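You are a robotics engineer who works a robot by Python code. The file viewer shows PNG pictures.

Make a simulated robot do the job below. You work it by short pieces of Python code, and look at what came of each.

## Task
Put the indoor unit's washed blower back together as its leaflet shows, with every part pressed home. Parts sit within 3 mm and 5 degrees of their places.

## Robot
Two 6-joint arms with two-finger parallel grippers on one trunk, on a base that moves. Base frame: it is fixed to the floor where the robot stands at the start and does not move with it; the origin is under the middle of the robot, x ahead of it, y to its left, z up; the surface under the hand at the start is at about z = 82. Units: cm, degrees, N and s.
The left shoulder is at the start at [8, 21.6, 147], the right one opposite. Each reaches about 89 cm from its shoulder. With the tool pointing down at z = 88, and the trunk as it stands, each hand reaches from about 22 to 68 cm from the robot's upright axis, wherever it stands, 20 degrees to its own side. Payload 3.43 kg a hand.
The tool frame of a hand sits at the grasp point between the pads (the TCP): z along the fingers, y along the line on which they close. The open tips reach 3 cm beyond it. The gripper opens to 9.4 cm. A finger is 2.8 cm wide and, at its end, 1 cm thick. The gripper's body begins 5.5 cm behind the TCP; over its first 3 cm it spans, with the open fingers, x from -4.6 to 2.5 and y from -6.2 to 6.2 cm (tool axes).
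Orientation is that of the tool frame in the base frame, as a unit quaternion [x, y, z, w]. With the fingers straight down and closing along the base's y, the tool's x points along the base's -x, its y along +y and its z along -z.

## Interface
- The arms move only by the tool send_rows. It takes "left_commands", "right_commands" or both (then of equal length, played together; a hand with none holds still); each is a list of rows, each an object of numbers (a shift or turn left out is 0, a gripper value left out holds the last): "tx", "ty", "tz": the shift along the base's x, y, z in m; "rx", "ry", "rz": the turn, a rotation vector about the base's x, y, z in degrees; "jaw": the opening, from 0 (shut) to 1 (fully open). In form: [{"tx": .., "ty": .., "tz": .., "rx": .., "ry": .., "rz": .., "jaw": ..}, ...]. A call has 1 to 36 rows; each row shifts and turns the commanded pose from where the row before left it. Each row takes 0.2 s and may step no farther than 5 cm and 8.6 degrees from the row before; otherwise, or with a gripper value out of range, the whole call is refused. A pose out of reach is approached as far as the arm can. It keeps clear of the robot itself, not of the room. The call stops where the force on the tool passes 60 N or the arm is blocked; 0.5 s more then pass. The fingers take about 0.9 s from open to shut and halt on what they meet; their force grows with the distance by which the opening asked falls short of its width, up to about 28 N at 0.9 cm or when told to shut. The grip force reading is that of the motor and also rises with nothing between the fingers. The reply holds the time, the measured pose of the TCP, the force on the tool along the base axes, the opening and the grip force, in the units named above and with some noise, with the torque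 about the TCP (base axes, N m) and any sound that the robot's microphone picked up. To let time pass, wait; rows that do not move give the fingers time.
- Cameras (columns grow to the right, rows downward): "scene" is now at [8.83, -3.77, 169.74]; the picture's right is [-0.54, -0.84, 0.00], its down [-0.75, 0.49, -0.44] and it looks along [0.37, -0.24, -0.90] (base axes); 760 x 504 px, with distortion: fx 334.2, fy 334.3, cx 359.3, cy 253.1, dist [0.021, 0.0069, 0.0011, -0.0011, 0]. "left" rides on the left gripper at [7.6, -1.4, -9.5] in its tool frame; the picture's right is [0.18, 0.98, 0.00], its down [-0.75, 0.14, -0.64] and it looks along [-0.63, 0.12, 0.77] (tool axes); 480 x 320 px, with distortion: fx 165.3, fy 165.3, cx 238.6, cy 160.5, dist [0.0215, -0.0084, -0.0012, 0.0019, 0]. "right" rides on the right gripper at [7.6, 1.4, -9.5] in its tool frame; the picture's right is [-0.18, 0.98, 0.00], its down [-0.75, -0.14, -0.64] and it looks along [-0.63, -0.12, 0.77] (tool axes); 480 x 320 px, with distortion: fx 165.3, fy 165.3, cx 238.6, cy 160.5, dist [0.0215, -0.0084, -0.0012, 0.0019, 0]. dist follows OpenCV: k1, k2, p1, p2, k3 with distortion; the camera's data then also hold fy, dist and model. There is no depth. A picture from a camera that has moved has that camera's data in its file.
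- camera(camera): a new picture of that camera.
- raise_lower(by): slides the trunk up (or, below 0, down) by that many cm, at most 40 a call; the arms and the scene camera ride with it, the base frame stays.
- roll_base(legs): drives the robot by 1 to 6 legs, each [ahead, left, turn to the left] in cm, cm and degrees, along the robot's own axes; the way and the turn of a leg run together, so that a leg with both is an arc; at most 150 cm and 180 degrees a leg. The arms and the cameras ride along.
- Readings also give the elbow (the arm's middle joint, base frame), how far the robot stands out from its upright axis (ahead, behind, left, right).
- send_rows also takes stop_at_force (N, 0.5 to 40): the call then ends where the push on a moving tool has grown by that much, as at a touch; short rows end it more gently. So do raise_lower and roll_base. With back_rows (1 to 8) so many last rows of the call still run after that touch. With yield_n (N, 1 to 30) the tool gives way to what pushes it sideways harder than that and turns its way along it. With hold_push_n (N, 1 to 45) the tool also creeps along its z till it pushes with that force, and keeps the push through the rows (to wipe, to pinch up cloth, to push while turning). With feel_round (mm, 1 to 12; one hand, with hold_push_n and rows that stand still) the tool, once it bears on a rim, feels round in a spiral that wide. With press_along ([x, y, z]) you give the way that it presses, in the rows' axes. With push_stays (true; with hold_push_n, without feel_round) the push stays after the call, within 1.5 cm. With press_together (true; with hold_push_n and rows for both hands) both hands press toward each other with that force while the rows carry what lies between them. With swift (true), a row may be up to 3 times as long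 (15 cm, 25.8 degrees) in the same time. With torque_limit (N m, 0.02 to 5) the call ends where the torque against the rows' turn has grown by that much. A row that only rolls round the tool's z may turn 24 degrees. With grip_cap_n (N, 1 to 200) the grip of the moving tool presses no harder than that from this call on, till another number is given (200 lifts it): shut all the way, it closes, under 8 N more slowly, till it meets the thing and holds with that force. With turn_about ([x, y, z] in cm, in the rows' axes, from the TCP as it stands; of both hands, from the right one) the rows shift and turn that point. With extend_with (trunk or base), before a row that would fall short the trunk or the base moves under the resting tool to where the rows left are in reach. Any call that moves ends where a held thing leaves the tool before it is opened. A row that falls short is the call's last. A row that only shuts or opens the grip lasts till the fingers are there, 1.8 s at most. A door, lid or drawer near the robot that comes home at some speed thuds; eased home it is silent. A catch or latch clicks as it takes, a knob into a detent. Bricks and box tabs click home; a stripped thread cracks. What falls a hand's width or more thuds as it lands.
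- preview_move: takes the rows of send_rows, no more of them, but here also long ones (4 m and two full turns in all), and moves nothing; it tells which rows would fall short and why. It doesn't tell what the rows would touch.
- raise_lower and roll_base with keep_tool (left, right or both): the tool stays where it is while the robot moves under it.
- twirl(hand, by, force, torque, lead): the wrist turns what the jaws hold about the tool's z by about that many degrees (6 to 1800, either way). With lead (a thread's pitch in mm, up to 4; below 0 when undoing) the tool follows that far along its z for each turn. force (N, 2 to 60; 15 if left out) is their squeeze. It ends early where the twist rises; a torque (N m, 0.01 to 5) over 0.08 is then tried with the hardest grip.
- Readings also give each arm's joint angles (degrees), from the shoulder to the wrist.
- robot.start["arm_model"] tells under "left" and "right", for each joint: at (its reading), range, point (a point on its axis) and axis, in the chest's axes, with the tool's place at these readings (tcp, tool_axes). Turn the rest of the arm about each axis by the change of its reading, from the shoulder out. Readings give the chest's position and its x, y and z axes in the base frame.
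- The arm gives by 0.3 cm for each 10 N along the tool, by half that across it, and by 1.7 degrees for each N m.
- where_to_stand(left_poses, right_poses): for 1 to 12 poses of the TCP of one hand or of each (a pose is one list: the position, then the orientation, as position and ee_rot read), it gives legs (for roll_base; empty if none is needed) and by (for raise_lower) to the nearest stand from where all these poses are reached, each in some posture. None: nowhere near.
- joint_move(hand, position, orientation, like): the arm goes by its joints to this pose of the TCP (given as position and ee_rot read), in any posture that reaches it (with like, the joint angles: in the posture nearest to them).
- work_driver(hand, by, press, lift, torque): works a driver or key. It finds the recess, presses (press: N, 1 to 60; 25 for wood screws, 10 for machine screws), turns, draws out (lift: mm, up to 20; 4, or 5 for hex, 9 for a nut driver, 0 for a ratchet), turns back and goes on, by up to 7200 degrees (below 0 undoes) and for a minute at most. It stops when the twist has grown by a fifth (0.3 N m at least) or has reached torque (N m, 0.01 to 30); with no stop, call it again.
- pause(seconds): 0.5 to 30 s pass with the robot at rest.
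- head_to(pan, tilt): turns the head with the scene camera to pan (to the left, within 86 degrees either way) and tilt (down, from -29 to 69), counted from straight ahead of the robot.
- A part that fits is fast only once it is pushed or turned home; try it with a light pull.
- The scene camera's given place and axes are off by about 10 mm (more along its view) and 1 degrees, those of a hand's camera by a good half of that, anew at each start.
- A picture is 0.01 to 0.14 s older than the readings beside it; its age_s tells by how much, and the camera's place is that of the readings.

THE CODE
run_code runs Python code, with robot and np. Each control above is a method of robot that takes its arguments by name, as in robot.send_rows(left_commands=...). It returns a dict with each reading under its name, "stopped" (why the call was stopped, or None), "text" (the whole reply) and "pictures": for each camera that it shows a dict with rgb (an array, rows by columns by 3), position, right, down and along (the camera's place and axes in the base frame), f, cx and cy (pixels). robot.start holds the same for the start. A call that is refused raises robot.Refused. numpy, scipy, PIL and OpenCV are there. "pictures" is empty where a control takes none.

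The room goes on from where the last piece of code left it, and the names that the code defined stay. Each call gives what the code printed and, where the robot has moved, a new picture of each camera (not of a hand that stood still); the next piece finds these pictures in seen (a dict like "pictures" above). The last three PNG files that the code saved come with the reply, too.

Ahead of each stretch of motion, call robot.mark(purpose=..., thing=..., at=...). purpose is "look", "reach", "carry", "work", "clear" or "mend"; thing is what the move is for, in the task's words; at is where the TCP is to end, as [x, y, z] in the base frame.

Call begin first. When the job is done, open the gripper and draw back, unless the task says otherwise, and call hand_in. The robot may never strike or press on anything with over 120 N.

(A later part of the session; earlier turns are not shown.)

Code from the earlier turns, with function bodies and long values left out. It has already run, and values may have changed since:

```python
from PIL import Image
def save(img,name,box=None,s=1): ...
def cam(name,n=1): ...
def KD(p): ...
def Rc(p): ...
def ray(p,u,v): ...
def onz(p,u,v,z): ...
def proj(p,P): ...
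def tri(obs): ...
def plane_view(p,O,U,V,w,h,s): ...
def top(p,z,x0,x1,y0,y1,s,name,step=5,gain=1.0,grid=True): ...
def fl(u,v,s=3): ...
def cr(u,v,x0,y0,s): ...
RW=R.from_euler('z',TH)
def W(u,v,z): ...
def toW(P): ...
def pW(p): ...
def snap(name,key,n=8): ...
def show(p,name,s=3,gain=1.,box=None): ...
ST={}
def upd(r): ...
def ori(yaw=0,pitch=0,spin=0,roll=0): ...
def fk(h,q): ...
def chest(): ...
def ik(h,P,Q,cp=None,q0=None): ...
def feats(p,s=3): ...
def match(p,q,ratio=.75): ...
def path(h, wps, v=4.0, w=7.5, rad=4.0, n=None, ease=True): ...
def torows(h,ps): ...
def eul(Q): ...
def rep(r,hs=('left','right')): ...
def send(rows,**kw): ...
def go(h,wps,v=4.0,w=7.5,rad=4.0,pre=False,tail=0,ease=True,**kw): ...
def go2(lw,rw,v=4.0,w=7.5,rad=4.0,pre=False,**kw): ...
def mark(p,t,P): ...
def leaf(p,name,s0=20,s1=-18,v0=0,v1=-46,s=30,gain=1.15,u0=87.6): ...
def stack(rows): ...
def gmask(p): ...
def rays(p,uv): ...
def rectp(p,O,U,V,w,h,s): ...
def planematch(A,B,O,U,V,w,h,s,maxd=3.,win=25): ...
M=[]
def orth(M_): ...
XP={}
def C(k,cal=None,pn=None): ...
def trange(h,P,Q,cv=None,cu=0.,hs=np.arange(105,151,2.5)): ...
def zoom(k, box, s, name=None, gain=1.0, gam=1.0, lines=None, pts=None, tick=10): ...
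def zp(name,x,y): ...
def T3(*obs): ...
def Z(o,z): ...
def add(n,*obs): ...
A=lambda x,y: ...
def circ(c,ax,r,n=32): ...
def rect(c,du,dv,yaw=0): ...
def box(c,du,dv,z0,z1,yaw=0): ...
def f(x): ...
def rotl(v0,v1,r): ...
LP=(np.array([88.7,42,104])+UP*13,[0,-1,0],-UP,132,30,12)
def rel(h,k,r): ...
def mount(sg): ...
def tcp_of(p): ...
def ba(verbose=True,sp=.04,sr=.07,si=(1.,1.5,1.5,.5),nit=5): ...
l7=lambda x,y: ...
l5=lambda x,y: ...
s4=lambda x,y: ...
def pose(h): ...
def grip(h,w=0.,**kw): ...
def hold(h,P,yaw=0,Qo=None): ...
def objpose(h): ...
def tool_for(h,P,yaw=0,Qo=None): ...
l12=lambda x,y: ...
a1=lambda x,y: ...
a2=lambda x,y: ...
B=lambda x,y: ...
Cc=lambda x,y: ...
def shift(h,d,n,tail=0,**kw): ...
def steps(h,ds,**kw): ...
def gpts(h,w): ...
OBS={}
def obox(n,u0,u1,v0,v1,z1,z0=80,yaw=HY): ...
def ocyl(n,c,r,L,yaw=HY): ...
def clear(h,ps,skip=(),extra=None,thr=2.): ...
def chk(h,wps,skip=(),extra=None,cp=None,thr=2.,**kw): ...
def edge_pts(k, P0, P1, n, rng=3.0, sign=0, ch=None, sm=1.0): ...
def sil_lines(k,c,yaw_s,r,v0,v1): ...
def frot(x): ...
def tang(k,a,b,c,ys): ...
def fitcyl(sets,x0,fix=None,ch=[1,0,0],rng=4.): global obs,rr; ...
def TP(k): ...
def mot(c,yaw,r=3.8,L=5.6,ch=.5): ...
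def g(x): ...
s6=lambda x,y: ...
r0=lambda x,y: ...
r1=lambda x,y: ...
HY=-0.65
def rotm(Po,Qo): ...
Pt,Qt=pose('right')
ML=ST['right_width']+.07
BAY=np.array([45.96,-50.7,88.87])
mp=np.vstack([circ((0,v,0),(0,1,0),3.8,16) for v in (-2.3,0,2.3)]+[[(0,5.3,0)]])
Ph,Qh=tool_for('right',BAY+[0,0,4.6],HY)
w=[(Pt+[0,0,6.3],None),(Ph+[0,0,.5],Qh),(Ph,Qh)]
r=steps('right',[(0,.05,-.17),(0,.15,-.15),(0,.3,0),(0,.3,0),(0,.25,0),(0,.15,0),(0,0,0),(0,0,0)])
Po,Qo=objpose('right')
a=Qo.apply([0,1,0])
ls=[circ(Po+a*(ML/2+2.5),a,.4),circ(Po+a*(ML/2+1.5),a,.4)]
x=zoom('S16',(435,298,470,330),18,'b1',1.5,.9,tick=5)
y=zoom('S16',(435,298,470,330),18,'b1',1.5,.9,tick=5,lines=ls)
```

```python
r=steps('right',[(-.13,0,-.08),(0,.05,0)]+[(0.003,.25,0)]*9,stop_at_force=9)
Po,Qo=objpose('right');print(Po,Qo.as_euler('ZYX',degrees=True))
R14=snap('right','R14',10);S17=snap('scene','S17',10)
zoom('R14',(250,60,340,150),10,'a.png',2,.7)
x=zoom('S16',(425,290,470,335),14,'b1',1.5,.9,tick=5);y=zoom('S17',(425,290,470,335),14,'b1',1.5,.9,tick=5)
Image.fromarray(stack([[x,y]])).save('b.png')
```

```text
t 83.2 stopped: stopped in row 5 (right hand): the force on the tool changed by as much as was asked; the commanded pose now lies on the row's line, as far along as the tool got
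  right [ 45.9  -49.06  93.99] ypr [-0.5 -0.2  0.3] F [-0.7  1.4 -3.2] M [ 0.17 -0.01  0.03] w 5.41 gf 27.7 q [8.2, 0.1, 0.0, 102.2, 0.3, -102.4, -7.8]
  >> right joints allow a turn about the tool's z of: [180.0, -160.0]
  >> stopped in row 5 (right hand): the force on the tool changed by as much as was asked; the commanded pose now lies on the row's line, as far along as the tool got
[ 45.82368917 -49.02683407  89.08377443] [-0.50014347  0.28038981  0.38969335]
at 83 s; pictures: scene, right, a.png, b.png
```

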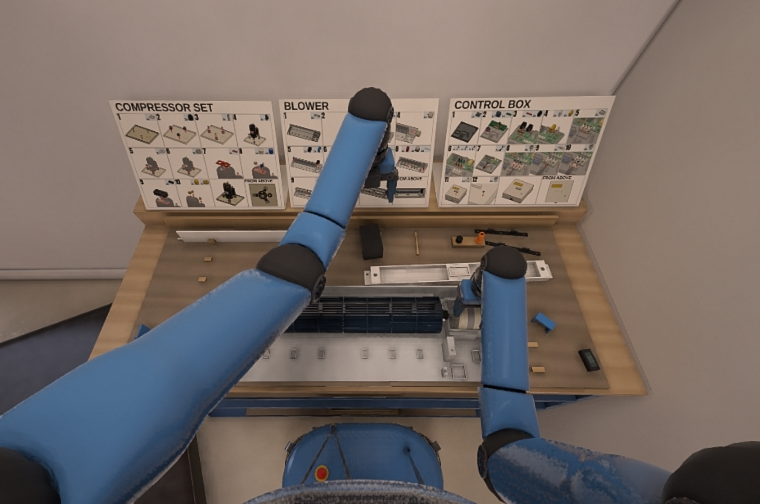

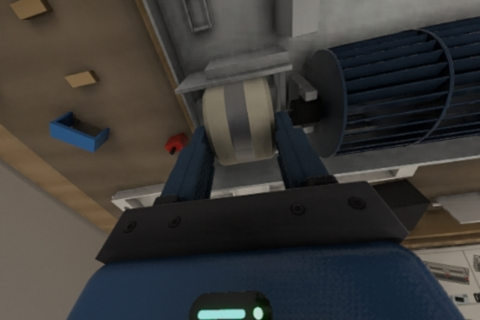

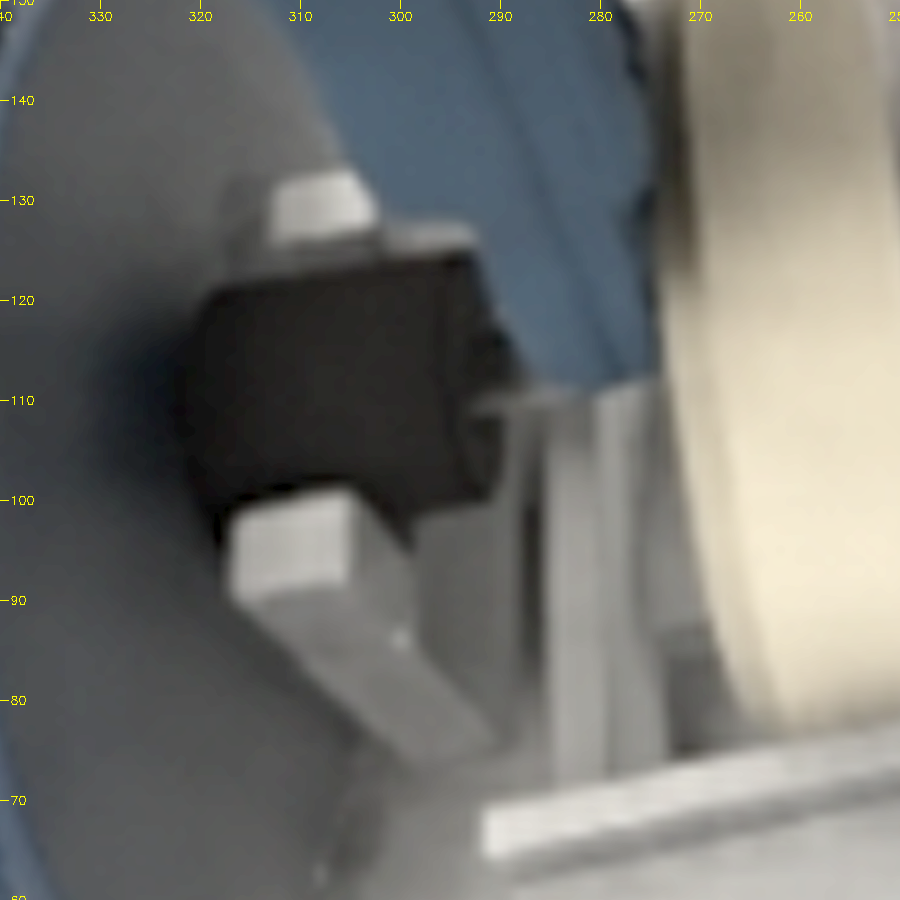

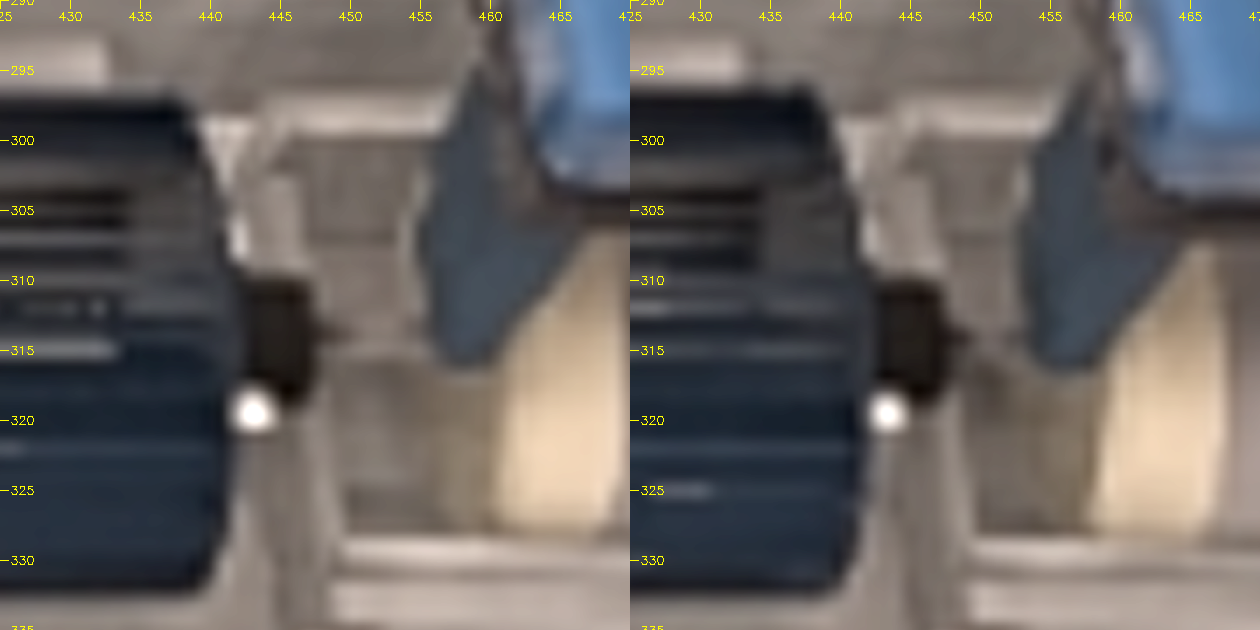

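```python
r=steps('right',[(.04,.2,.05)]+[(0.003,.25,0)]*7,stop_at_force=18)
Po,Qo=objpose('right');print(Po,Qo.as_euler('ZYX',degrees=True))
R15=snap('right','R15',10);S18=snap('scene','S18',10)
zoom('R15',(250,60,340,150),10,'a.png',2,.7)
x=zoom('S17',(425,290,470,335),14,'b1',1.5,.9,tick=5);y=zoom('S18',(425,290,470,335),14,'b1',1.5,.9,tick=5)
Image.fromarray(stack([[x,y]])).save('b.png')
```

```text
t 85.2 stopped: None
  right [ 46.01 -47.4   94.1 ] ypr [-0.6  0.  -0.9] F [ 0.4 -9.6 -0.1] M [-0.47 -0.09  0.  ] w 5.41 gf 28.5 q [4.6, -0.3, 0.0, 102.8, -1.0, -102.3, -4.3]
  >> right joints allow a turn about the tool's z of: [170.0, -160.0]
[ 45.95630226 -47.46720507  89.19786252] [-0.66882292  0.03118824 -0.82833594]
at 85 s; pictures: scene, right, a.png, b.png
```

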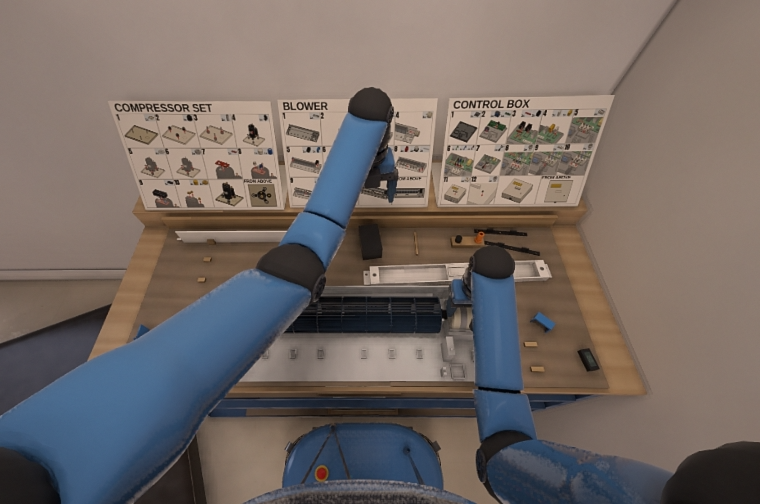

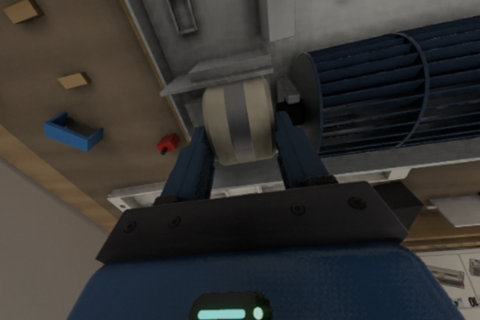

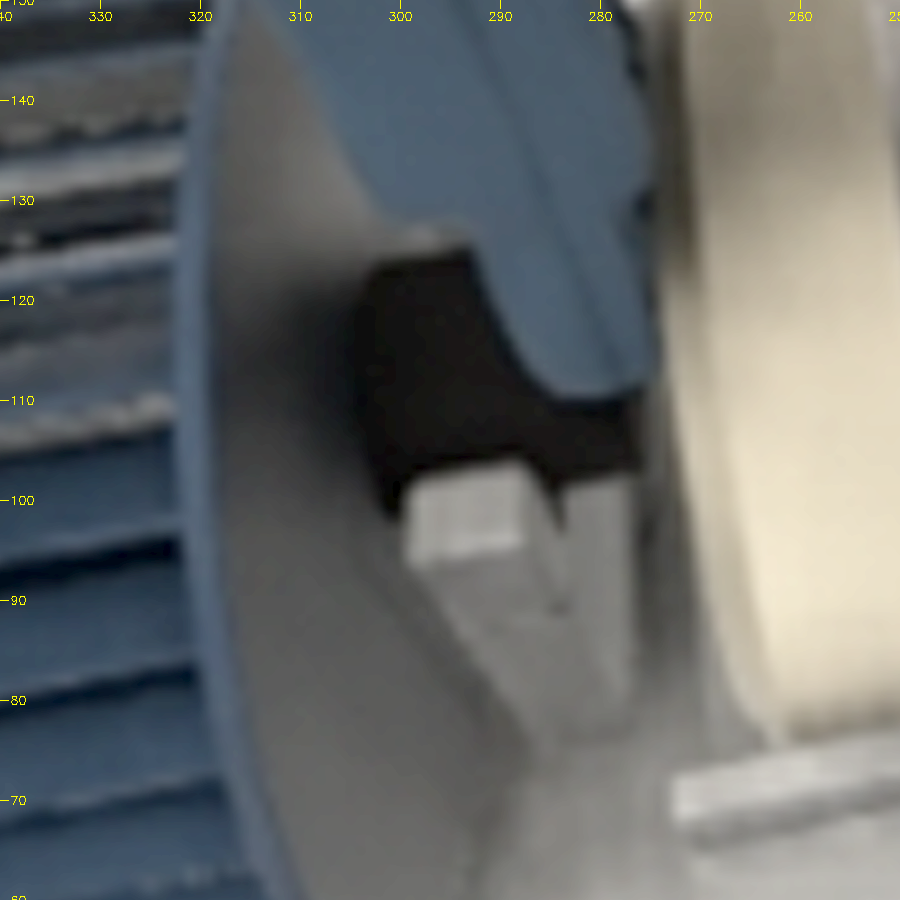

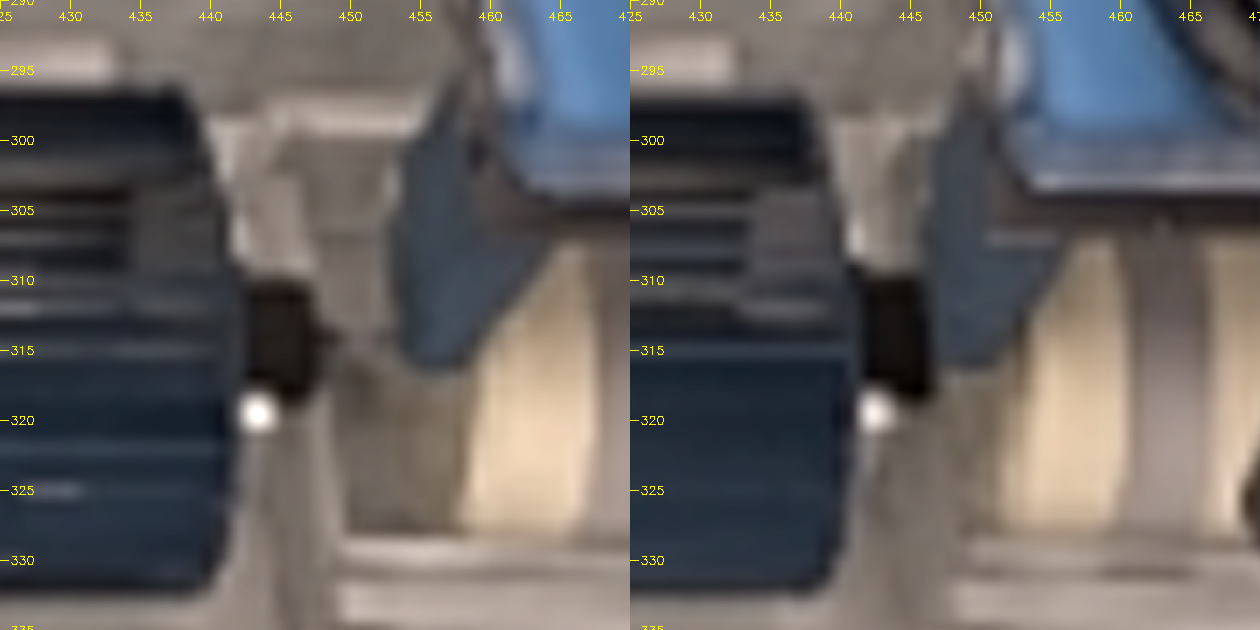

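```python
rv=RW.apply([.55,0,0]);ax=RW.apply([.011,1,0])
rows=[dict(rx=float(rv[0]),ry=float(rv[1]))]*4+[{'tx':0.}]*2
r=send({'right':rows},hold_push_n=24,press_along=[float(a) for a in ax],turn_about=[0,0,-4.9])
Po,Qo=objpose('right');print(Po,Qo.as_euler('ZYX',degrees=True))
R16=snap('right','R16',10);S19=snap('scene','S19',10)
zoom('R16',(250,60,340,150),10,'a.png',2,.7)
x=zoom('S18',(425,290,470,335),14,'b1',1.5,.9,tick=5);y=zoom('S19',(425,290,470,335),14,'b1',1.5,.9,tick=5)
Image.fromarray(stack([[x,y]])).save('b.png')
```

```text
t 86.6 stopped: None
  right [ 45.98 -47.44  94.1 ] ypr [-0.7 -0.2 -0.6] F [ -0.7 -22.2  -1.1] M [-1.33 -0.08  0.11] w 5.38 gf 28.5 q [4.4, -0.2, 0.0, 102.7, -0.9, -102.5, -4.1]
  >> right joints allow a turn about the tool's z of: [170.0, -160.0]
[ 45.91516096 -47.4855294   89.19354683] [-0.74567515  0.24126265 -0.58942629]
at 87 s; pictures: scene, a.png, b.png
```

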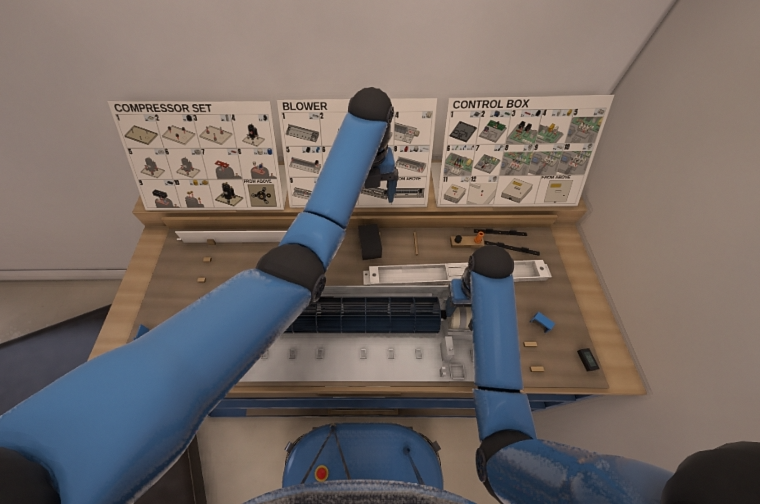

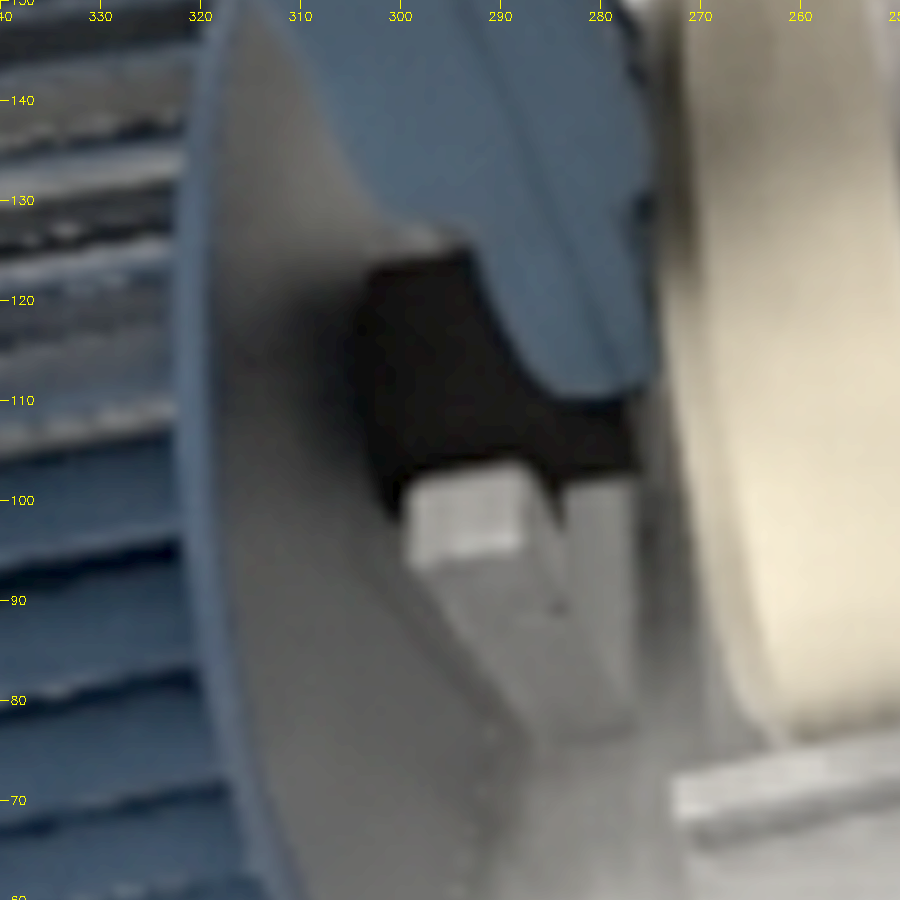

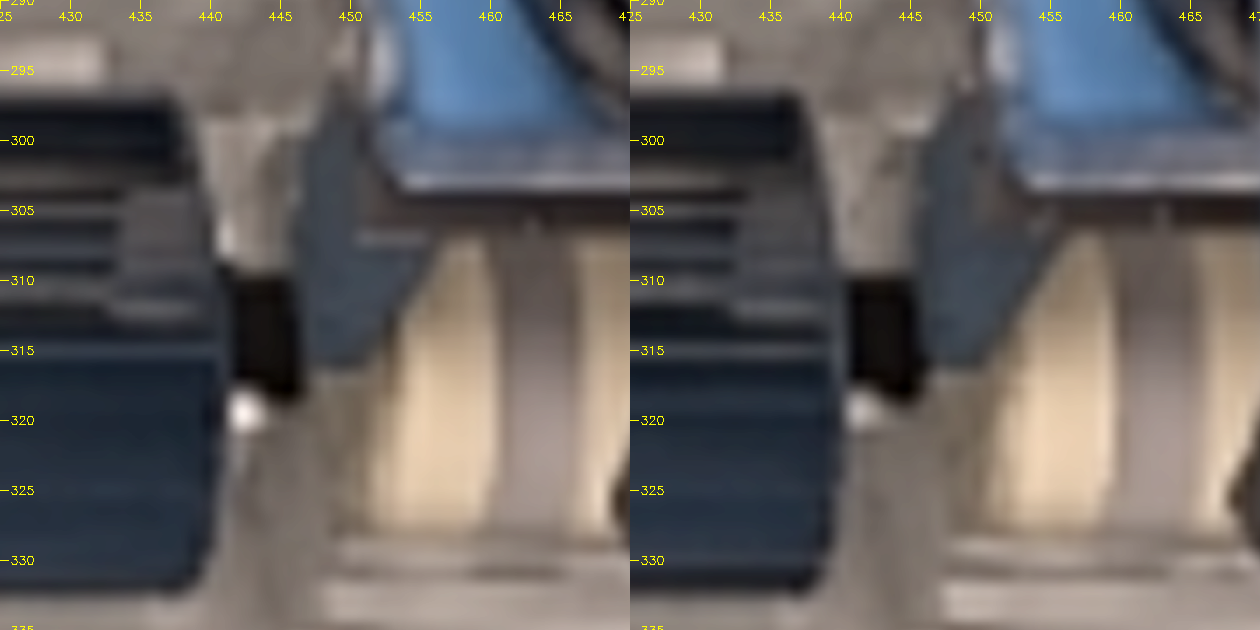

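```python
rv=RW.apply([-.7,0,0]);e=RW.apply([0,-.27,0])/100
rows=[dict(rx=float(rv[0]),ry=float(rv[1]),tx=float(e[0]),ty=float(e[1]))]*3+[{'tx':0.}]*3
r=send({'right':rows},turn_about=[0,0,-4.9])
Po,Qo=objpose('right');print(Po,Qo.as_euler('ZYX',degrees=True),toW(r.get('right_mean force',[0,0,0])))
```

```text
t 88.0 stopped: None
  right [ 46.   -47.42  94.1 ] ypr [-0.7 -0.3 -0.8] F [ 0.1 -8.4  0.6] M [-0.32  0.01  0.01] w 5.38 gf 28.3 q [4.7, -0.1, 0.0, 102.5, -0.9, -102.5, -4.4]
  >> right joints allow a turn about the tool's z of: [170.0, -160.0]
[ 45.92108103 -47.48043447  89.19771698] [-0.73206857  0.31261195 -0.71710845] [-0.83248355 -9.13784828  0.95      ]
at 88 s; pictures: scene
```

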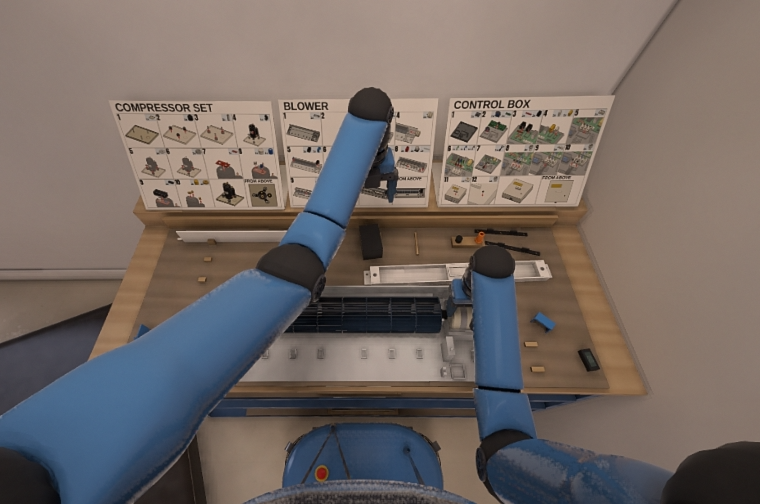

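```python
r=steps('right',[(0,-.35,0),(0,-.3,0),(0,-.25,0),(0,0,0),(0,0,0),(0,0,0)])
Po,Qo=objpose('right');print(Po,Qo.as_euler('ZYX',degrees=True),toW(r.get('right_mean force',[0,0,0])))
R17=snap('right','R17',6)
x=zoom('R16',(255,60,325,130),10,'b1',2,.7,tick=5);y=zoom('R17',(255,60,325,130),10,'b1',2,.7,tick=5)
Image.fromarray(stack([[x,y]])).save('b.png')
```

```text
t 89.2 stopped: None
  right [ 45.96 -47.98  94.02] ypr [-0.7 -0.2  0.5] F [ 1.1  1.1 -1.9] M [ 0.27 -0.12  0.  ] w 5.41 gf 27.6 q [6.6, -0.1, 0.0, 102.3, 0.4, -102.4, -5.9]
  >> right joints allow a turn about the tool's z of: [170.0, -160.0]
[ 45.89899273 -47.93024219  89.11087248] [-0.6862851   0.19806941  0.55321664] [ 0.82392075  1.12430183 -2.34      ]
at 89 s; pictures: scene, right, b.png
```

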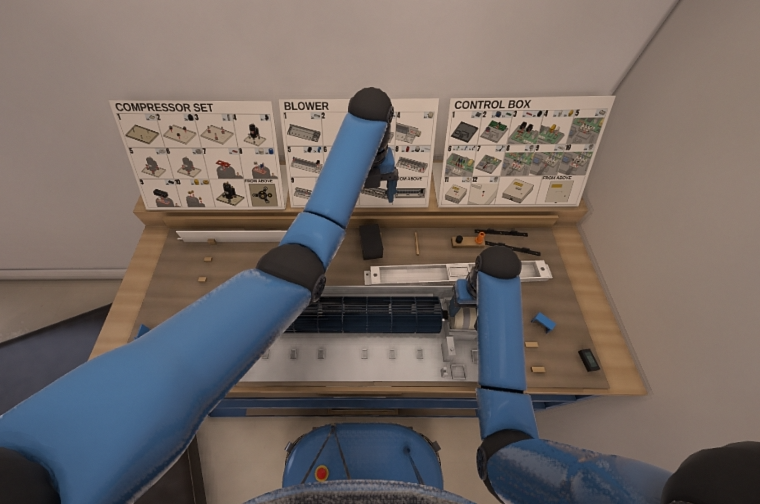

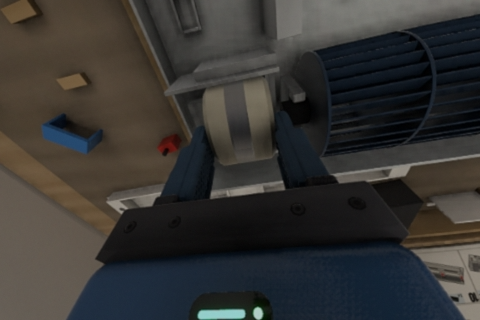

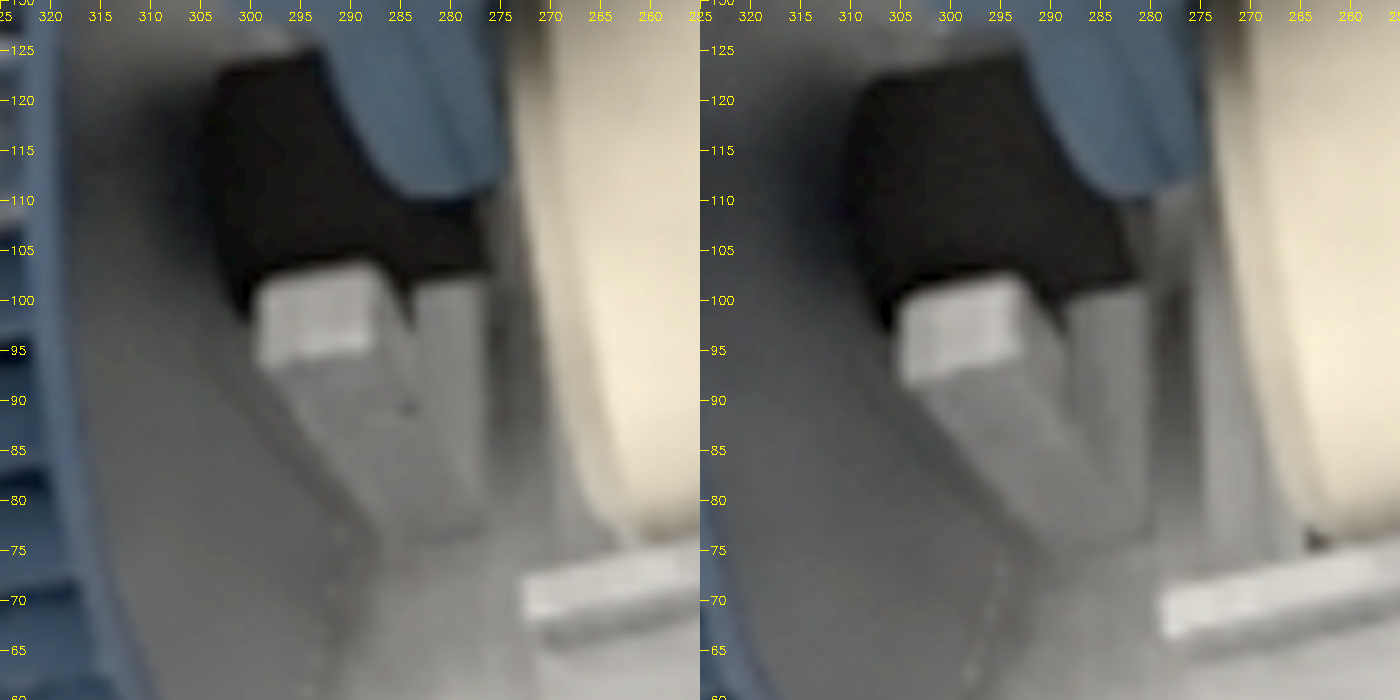

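```python
r=steps('right',[(0.02,.3,-.05),(0.02,.3,0),(0,.22,0),(0,0,0),(0,0,0)])
Po,Qo=objpose('right');print(Po)
mark('clear','motor',pose('right')[0]+[0,0,6])
r=steps('right',[(0,0,0,6.7)])
R18=snap('right','R18',6)
x=zoom('R16',(255,60,325,130),10,'b1',2,.7,tick=5);y=zoom('R18',(255,60,325,130),10,'b1',2,.7,tick=5)
Image.fromarray(stack([[x,y]])).save('a.png')
a=zoom('R9',(195,150,250,195),10,'a1',1.8,.7,tick=5);b=zoom('R11',(80,90,145,135),10,'a2',1.8,.7,tick=5)
c=zoom('R8',(205,128,260,173),10,'a3',1.8,.7,tick=5);d=zoom('S7',(545,292,585,322),15,'a4',1.4,.7,tick=5)
Image.fromarray(stack([[a,b],[c,d]])).save('b.png')
zoom('L25',(200,0,440,160),6,'c.png',1.3,.7)
```

```text
t 90.3 stopped: None
  right [ 45.86 -47.47  94.12] ypr [-0.8 -0.2 -0.5] F [ 0.2 -7.2  1. ] M [-0.27  0.03  0.  ] w 5.41 gf 27.9 q [4.8, 0.0, 0.0, 102.4, -0.6, -102.5, -4.5]
  >> right joints allow a turn about the tool's z of: [170.0, -160.0]
[ 45.78801201 -47.50205295  89.21664757]
t 92.3 stopped: None
  right [ 45.92 -47.31  94.11] ypr [-0.6 -0.5 -1.1] F [ 0.2  0.6 -0.1] M [ 0.    0.03 -0.01] w 6.71 gf 0.0 q [4.7, 0.0, 0.0, 102.5, -1.2, -102.7, -4.4]
  >> right joints allow a turn about the tool's z of: [170.0, -160.0]
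at 92 s; pictures: scene, right, a.png, b.png, c.png
```

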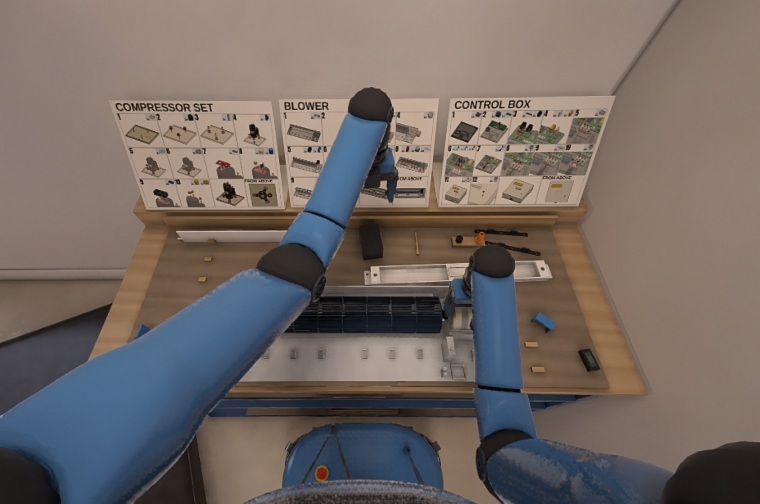

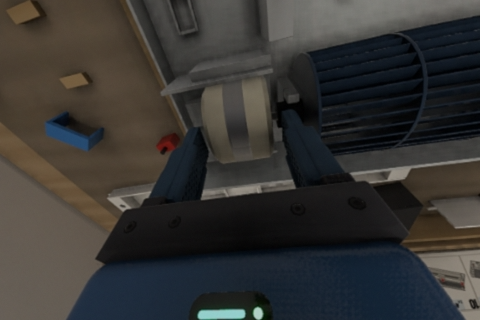

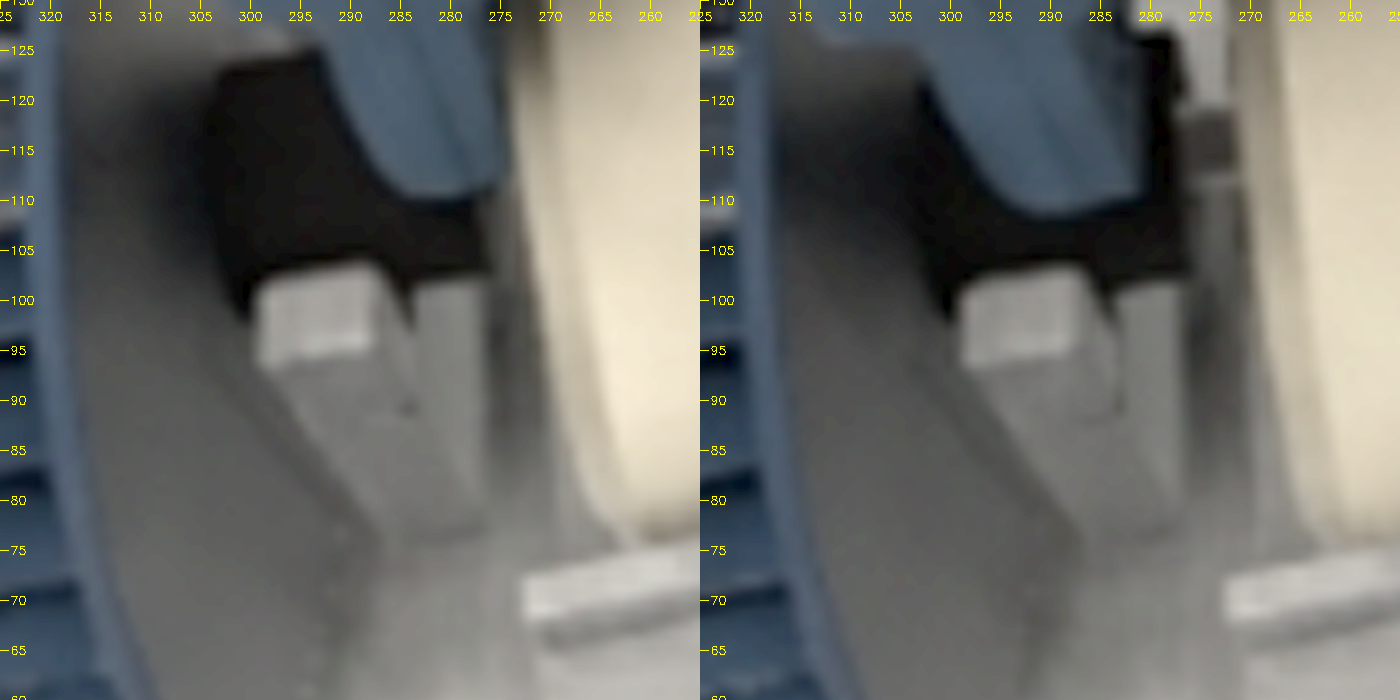

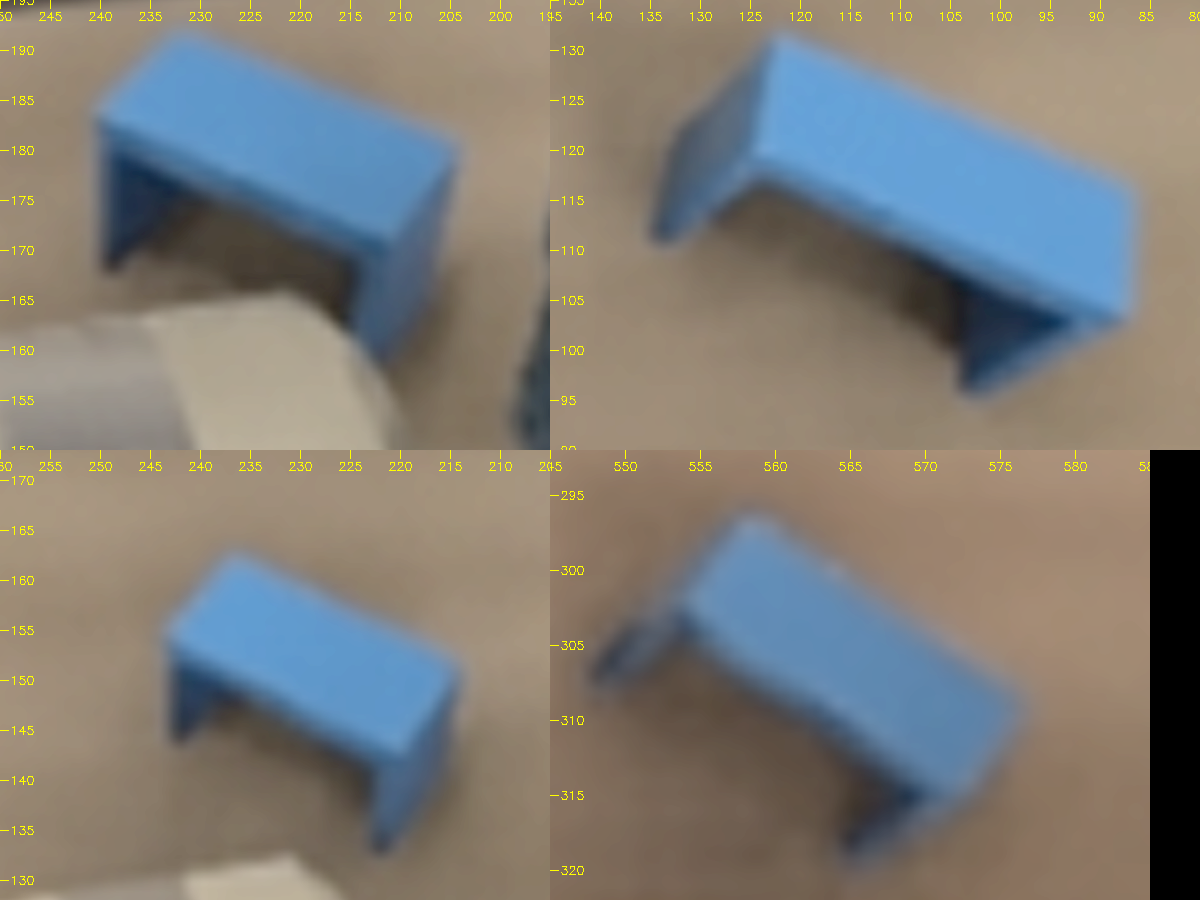

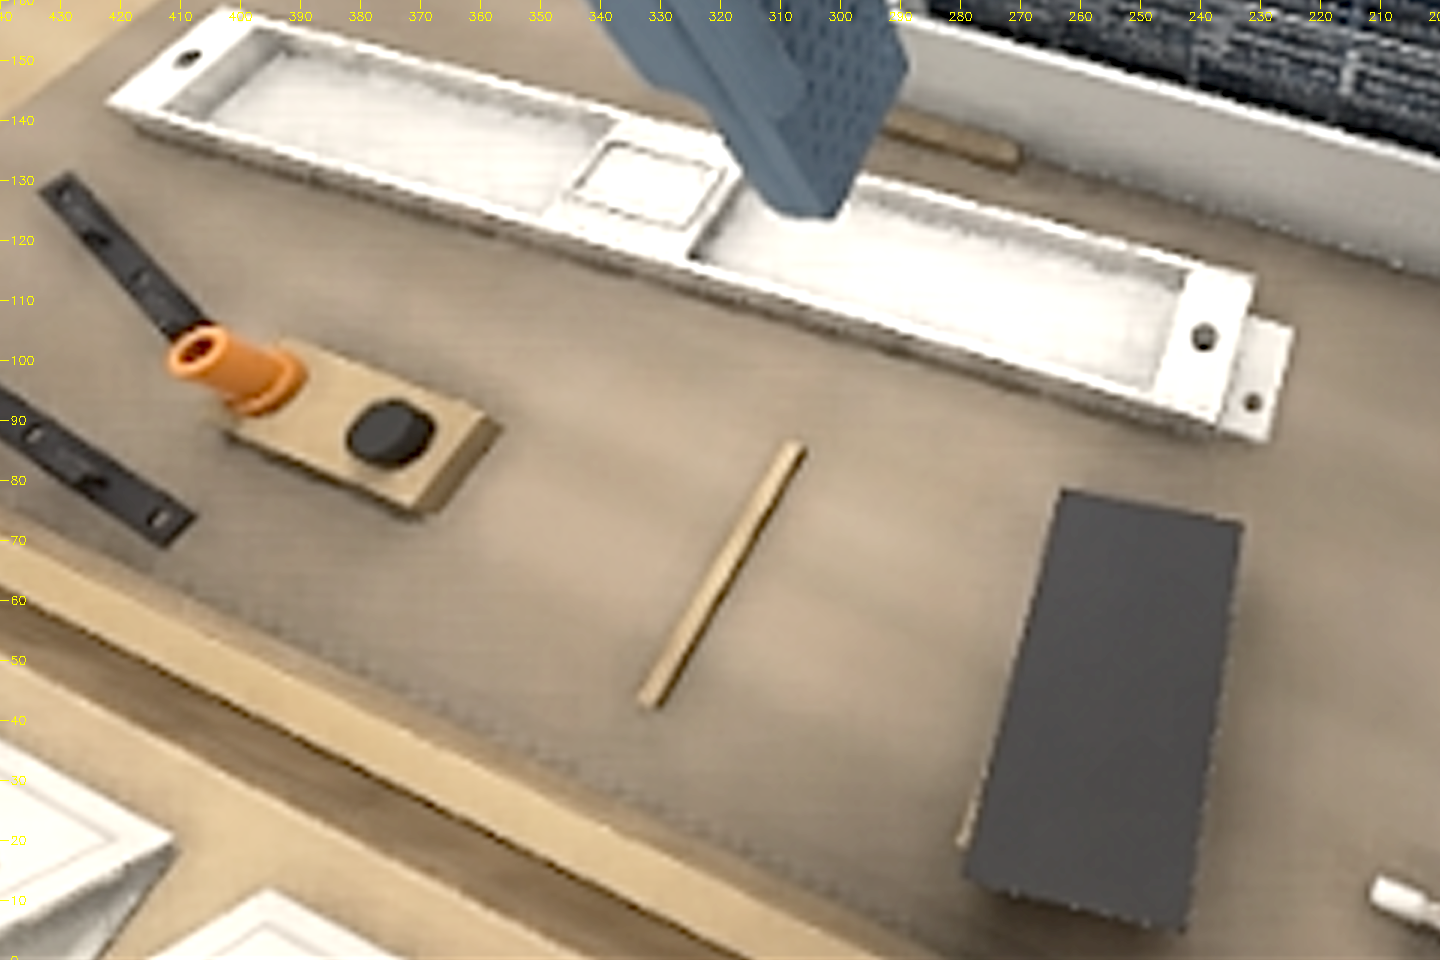

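```python
A1=lambda x,y:zp('a1',x,y);A2=lambda x,y:zp('a2',x-550,y);A3=lambda x,y:zp('a3',x,y-450);A4=lambda x,y:zp('a4',x-550,y-450)
cl=[T3(A1(188,30),A2(778,34),A3(235,550),A4(752,508)),T3(A1(463,147),A2(1141,190),A3(463,666),A4(1030,707)),T3(A1(383,241),A2(1133,316),A3(403,753),A4(957,798)),T3(A1(94,111),A2(753,152),A3(161,634),A4(680,598))]
for c in cl: print(c)
print('foot',T3(A1(104,273),A2(650,240),A3(173,743),A4(587,684)))
def rectfit(P):
    P=np.array(P);c=P.mean(0);a=(P[1]-P[0]+P[2]-P[3])/2;b=(P[3]-P[0]+P[2]-P[1])/2
    ya=np.degrees(np.arctan2(a[1],a[0]));yb=np.degrees(np.arctan2(b[1],b[0]))
    print('centre',c.round(2),'side a',np.linalg.norm(a).round(2),round(ya,1),'side b',np.linalg.norm(b).round(2),round(yb,1))
rectfit([c[0] for c in cl])
l25=lambda x,y:zp('c.png',x,y);l5=lambda x,y:('L5',400-x/6,120-y/6);l1=lambda x,y:('L1',320-x/5,150-y/5);l10=lambda x,y:('L10',480-x/6,190-y/6)
cv=[T3(l25(1243,523),l5(412,365),l1(357,304),('L7',*fl(289,647)),('L8',*fl(91,476))),T3(l25(1060,489),l5(657,372),l1(496,313),('L7',*fl(487,655)),('L8',*fl(390,492))),T3(l25(964,876),l5(733,83),l1(493,108),l10(828,63)),T3(l25(1187,930),l5(553,73),l1(373,104),('L7',*fl(439,490)),l10(400,27))]
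for c in cv: print(c)
rectfit([c[0] for c in cv])
print('foot',T3(l5(449,467),('L7',*fl(338,743)),('L8',*fl(197,641))),T3(l5(668,474),('L7',*fl(504,748)),('L8',*fl(437,651)),l10(228,997)))
r8=lambda x,y:('R8',440-x/7,170-y/7);r11=lambda x,y:('R11',370-x/6,190-y/6);s6=lambda x,y:('S6',395+x/10,262+y/10)
print('ledge NR',T3(r8(548,402),r11(862,838),s6(955,590)),'NL',T3(r8(108,475),r11(437,917)))
print('wall L end',T3(r8(83,398),r11(421,838)),'R end',T3(r8(690,297),s6(1085,530),r11(1008,712)))
```

```text
(array([ 47.53, -69.11,  86.4 ]), [[-0.0, 1.2], [0.2, -0.2], [-0.6, -0.3], [-0.5, 0.3]])
(array([ 44.22, -72.17,  86.56]), [[-0.6, 1.3], [0.5, -0.9], [-0.3, -0.1], [-0.5, 0.0]])
(array([ 42.75, -70.64,  86.57]), [[-1.1, 1.4], [0.8, -0.9], [0.2, -0.2], [-0.1, 0.1]])
(array([ 45.91, -67.44,  86.52]), [[-0.3, 1.1], [0.3, 0.0], [-0.4, 0.0], [-0.5, 0.5]])
foot (array([ 45.91, -67.58,  83.27]), [[-0.3, 1.0], [0.2, -0.6], [-0.2, -0.1], [-0.3, 0.1]])
centre [ 45.1  -69.84  86.51] side a 4.5 -135.9 side b 2.23 134.0
(array([ 65.62, -23.27,  87.84]), [[1.3, 0.8], [0.1, 0.1], [1.1, 0.7], [0.7, 0.4], [-1.0, -2.0]])
(array([ 66.47, -29.04,  87.72]), [[1.5, 0.5], [0.5, -0.0], [0.4, 1.0], [1.5, 0.0], [0.6, -2.7]])
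(array([ 75.44, -27.74,  87.98]), [[1.8, 1.1], [0.8, 0.8], [0.6, 0.2], [-0.1, -2.1]])
(array([ 74.66, -22.06,  87.94]), [[1.9, 1.5], [0.6, 0.3], [0.5, 0.4], [1.3, 0.8], [-2.2, -2.8]])
centre [ 70.55 -25.53  87.87] side a 5.78 -81.9 side b 9.09 7.9
foot (array([ 65.53, -23.45,  83.17]), [[-0.3, -0.1], [0.5, 0.7], [-0.2, -0.7]]) (array([ 66.16, -29.26,  83.42]), [[-0.4, -0.3], [0.2, 0.6], [1.6, 0.7], [-2.1, -1.5]])
ledge NR (array([ 40.84, -51.33,  88.18]), [[0.9, -0.6], [-0.6, 2.1], [-0.1, 0.5]]) NL (array([ 41.08, -44.32,  88.07]), [[-0.1, 0.1], [0.1, -0.1]])
wall L end (array([ 42.02, -44.32,  89.14]), [[-0.1, 0.1], [0.1, -0.1]]) R end (array([ 41.87, -54.05,  89.25]), [[0.3, -0.3], [-0.0, 0.2], [-0.2, 1.0]])
at 92 s; pictures: none, as the robot has not moved
```

```python
add('panL',l25(1204,337));add('pantabL',l25(1253,402));add('panR',l25(187,58));add('orange',l25(197,350));add('lk1m',l25(35,435));add('lk2m',l25(141,277))
for n,o in zip(['cl1','cl2','cl3','cl4'],[(A1(188,30),A2(778,34),A3(235,550),A4(752,508)),(A1(463,147),A2(1141,190),A3(463,666),A4(1030,707)),(A1(383,241),A2(1133,316),A3(403,753),A4(957,798)),(A1(94,111),A2(753,152),A3(161,634),A4(680,598))]): add(n,*o)
add('cv1',l25(1243,523),l5(412,365),l1(357,304),('L7',*fl(289,647)),('L8',*fl(91,476)));add('cv2',l25(1060,489),l5(657,372),l1(496,313),('L7',*fl(487,655)),('L8',*fl(390,492)))
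add('cv3',l25(964,876),l5(733,83),l1(493,108),l10(828,63));add('cv4',l25(1187,930),l5(553,73),l1(373,104),('L7',*fl(439,490)))
add('wallF',r8(690,297),r11(1008,712));add('wallFL',r8(83,398),r11(421,838));add('socksw',r8(612,700))
for a in ['L19','L20','L23','L24','L10','L8','R11','R6','S10','S13','L25']:
    for b in ['S4']:
        m=planematch(C(a),C(b),*LP)
        if m and len(m[0])>6: M.append((a,b,*m)); print(a,b,len(m[0]),end='; ')
ba(sp=.08,sr=.1)
rectfit([XP[n] for n in['cl1','cl2','cl3','cl4']]);rectfit([XP[n] for n in['cv1','cv2','cv3','cv4']])
print({n:XP[n].round(2).tolist() for n in ['wallF','wallB','wallFL','seatFR','seatNL','sock1','sock6','panL','panR','pegR']})
```

```text
L19 S4 12; L20 S4 9; L23 S4 21; L24 S4 32; R11 S4 9; S10 S4 116; S13 S4 108; left [-0.55  0.62  0.25 -0.31  0.1  -0.36  0.85 -0.68  0.12  0.04] +- [0.03 0.04 0.07 0.08 0.06 0.05 0.18 0.21 0.19 0.04]
right [-0.13  0.26 -0.06 -0.34 -0.23  0.27  0.44  0.55  0.21 -0.04] +- [0.04 0.05 0.1  0.11 0.1  0.06 0.33 0.39 0.35 0.08]
scene [ 0.27 -0.63  1.94 -0.58 -0.35  0.34  0.61  0.49 -0.39  0.1 ] +- [0.13 0.15 0.25 0.1  0.08 0.06 0.28 0.46 0.49 0.15]
plane [88.725  0.574  0.001] finger [1.35 0.11 2.95] cost 623 time 5
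[('L4S1', 0.72), ('pegR@S2', [0.7, -0.3]), ('wallF@R11', [-0.1, 0.9]), ('cv2@L1', [-0.5, 0.7]), ('cv3@L5', [0.3, 0.7]), ('fgl4.46+1-1', [-0.6, -0.5])]
{'L0': [0.01, -0.08, 0.14, -0.02, -0.07, 0.01], 'L2': [-0.14, 0.05, 0.05, -0.04, 0.01, 0.02], 'L20': [-0.01, 0.04, -0.16, 0.06, 0.13, 0.03], 'L24': [0.02, 0.05, 0.11, -0.03, -0.15, 0.05], 'L25': [-0.01, -0.13, 0.06, -0.19, 0.02, -0.01], 'L3': [-0.04, 0.12, 0.07, -0.09, 0.12, -0.24], 'L4': [-0.04, 0.05, 0.18, 0.07, 0.23, 0.01], 'L6': [0.06, 0.01, -0.13, 0.06, -0.07, -0.0]}
centre [ 45.23 -69.84  86.35] side a 4.51 -135.6 side b 2.25 134.3
centre [ 70.53 -25.6   87.96] side a 5.78 -82.2 side b 9.11 8.2
{'wallF': [41.93, -54.0, 89.13], 'wallB': [50.02, -54.16, 89.06], 'wallFL': [42.04, -44.29, 89.17], 'seatFR': [48.15, 6.6, 88.13], 'seatNL': [44.92, 8.69, 88.09], 'sock1': [38.05, 1.62, 83.9], 'sock6': [37.6, -37.24, 84.17], 'panL': [59.48, -26.63, 85.15], 'panR': [60.9, -74.14, 85.27], 'pegR': [36.86, -43.75, 91.01]}
at 92 s; pictures: none, as the robot has not moved
```

```python
ocyl('motor',(46.0,-47.5,88.85),3.8,5.5)
COV=np.array([70.53,-25.6,87.93]);CLP=np.array([45.2,-69.84,86.4])
obox('cover',66,75.1,-28.5,-22.7,87.95,yaw=8);obox('clip',43,47.5,-71,-68.7,86.4,yaw=44.4)
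Pt,Qt=pose('right')
wr=[(Pt+[0,0,5],ori(-.6,0),6.7),((45,-68.5,112),ori(-45.6,20),7.4)]
Qc=ori(-172,0);wl=[((70.4,-25.6,111.6),Qc,8.8)]
chk('right',wr,v=[2,4]);chk('left',wl)
print(ik('left',(70.53,-25.6,89.7),Qc,[3,-22.4,129]))
mark('reach','motor cover',(70.53,-25.6,89.7))
go2(wl,wr,v=(4,[2,4]),w=8.3)
S20=snap('scene','S20')
r=robot.raise_lower(by=-19);upd(r);rep(r)
L26=snap('left','L26');S21=snap('scene','S21');R19=snap('right','R19')
zoom('L26',(160,20,340,200),5,'a.png',1.3,.7,lines=box(COV,9.11,5.78,83.15,87.93,8))
zoom('S21',(430,250,540,350),9,'b.png',1.4,.8)
```

```text
right 10 rows; short: [] end q [  33.2    8.9    0.   123.4   -4.5 -112.7    9.7] clear {'fork': (1.82, 0, 'finger'), 'rotor': (0.59, 0, 'finger'), 'hub': (1.46, 0, 'finger'), 'motor': (0.45, 0, 'finger')}
left 1 rows; short: [] end q [ -22.3   57.2    0.    40.8   -0.   -98.  -149.5] clear {}
(array([ -22.3,   57.4,    0. ,   34.9,   -0. ,  -92.3, -149.4]), 0.0, array([ 41.1, -13.4, 112.6]))
t 94.8 stopped: None
  left [ 70.35 -25.71 111.62] ypr [-171.9   -0.    -0.1] F [ 0.2  0.2 -0.7] M [ 0.02 -0.02  0.02] w 8.8 gf 0.0 q [-22.5, 56.8, 0.0, 42.0, -0.1, -98.8, -149.0]
  right [ 45.36 -68.43 111.76] ypr [-45.5  20.4   1.3] F [ 0.4 -0.5 -0.1] M [ 0.01  0.01 -0.02] w 7.38 gf 0.1 q [33.8, 8.8, 0.0, 123.3, -3.0, -111.7, 9.7]
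  >> left joints allow a turn about the tool's z of: [20.0, -320.0]
  >> right joints allow a turn about the tool's z of: [160.0, -180.0]
t 97.7 stopped: None
  left [ 70.31 -25.82  92.62] ypr [-171.9   -0.1   -0. ] F [ 0.2 -0.7 -0.4] M [-0.01 -0.01  0.01] w 8.8 gf 0.1 q [-22.5, 57.1, 0.0, 41.3, -0.1, -98.3, -149.0]
  right [ 45.27 -68.46  92.76] ypr [-45.4  20.5   1.2] F [ 0.1  0.7 -0.1] M [0.02 0.   0.02] w 7.38 gf 0.1 q [33.8, 8.6, 0.0, 123.2, -3.0, -111.5, 9.7]
at 98 s; pictures: scene, right, left, a.png, b.png
```

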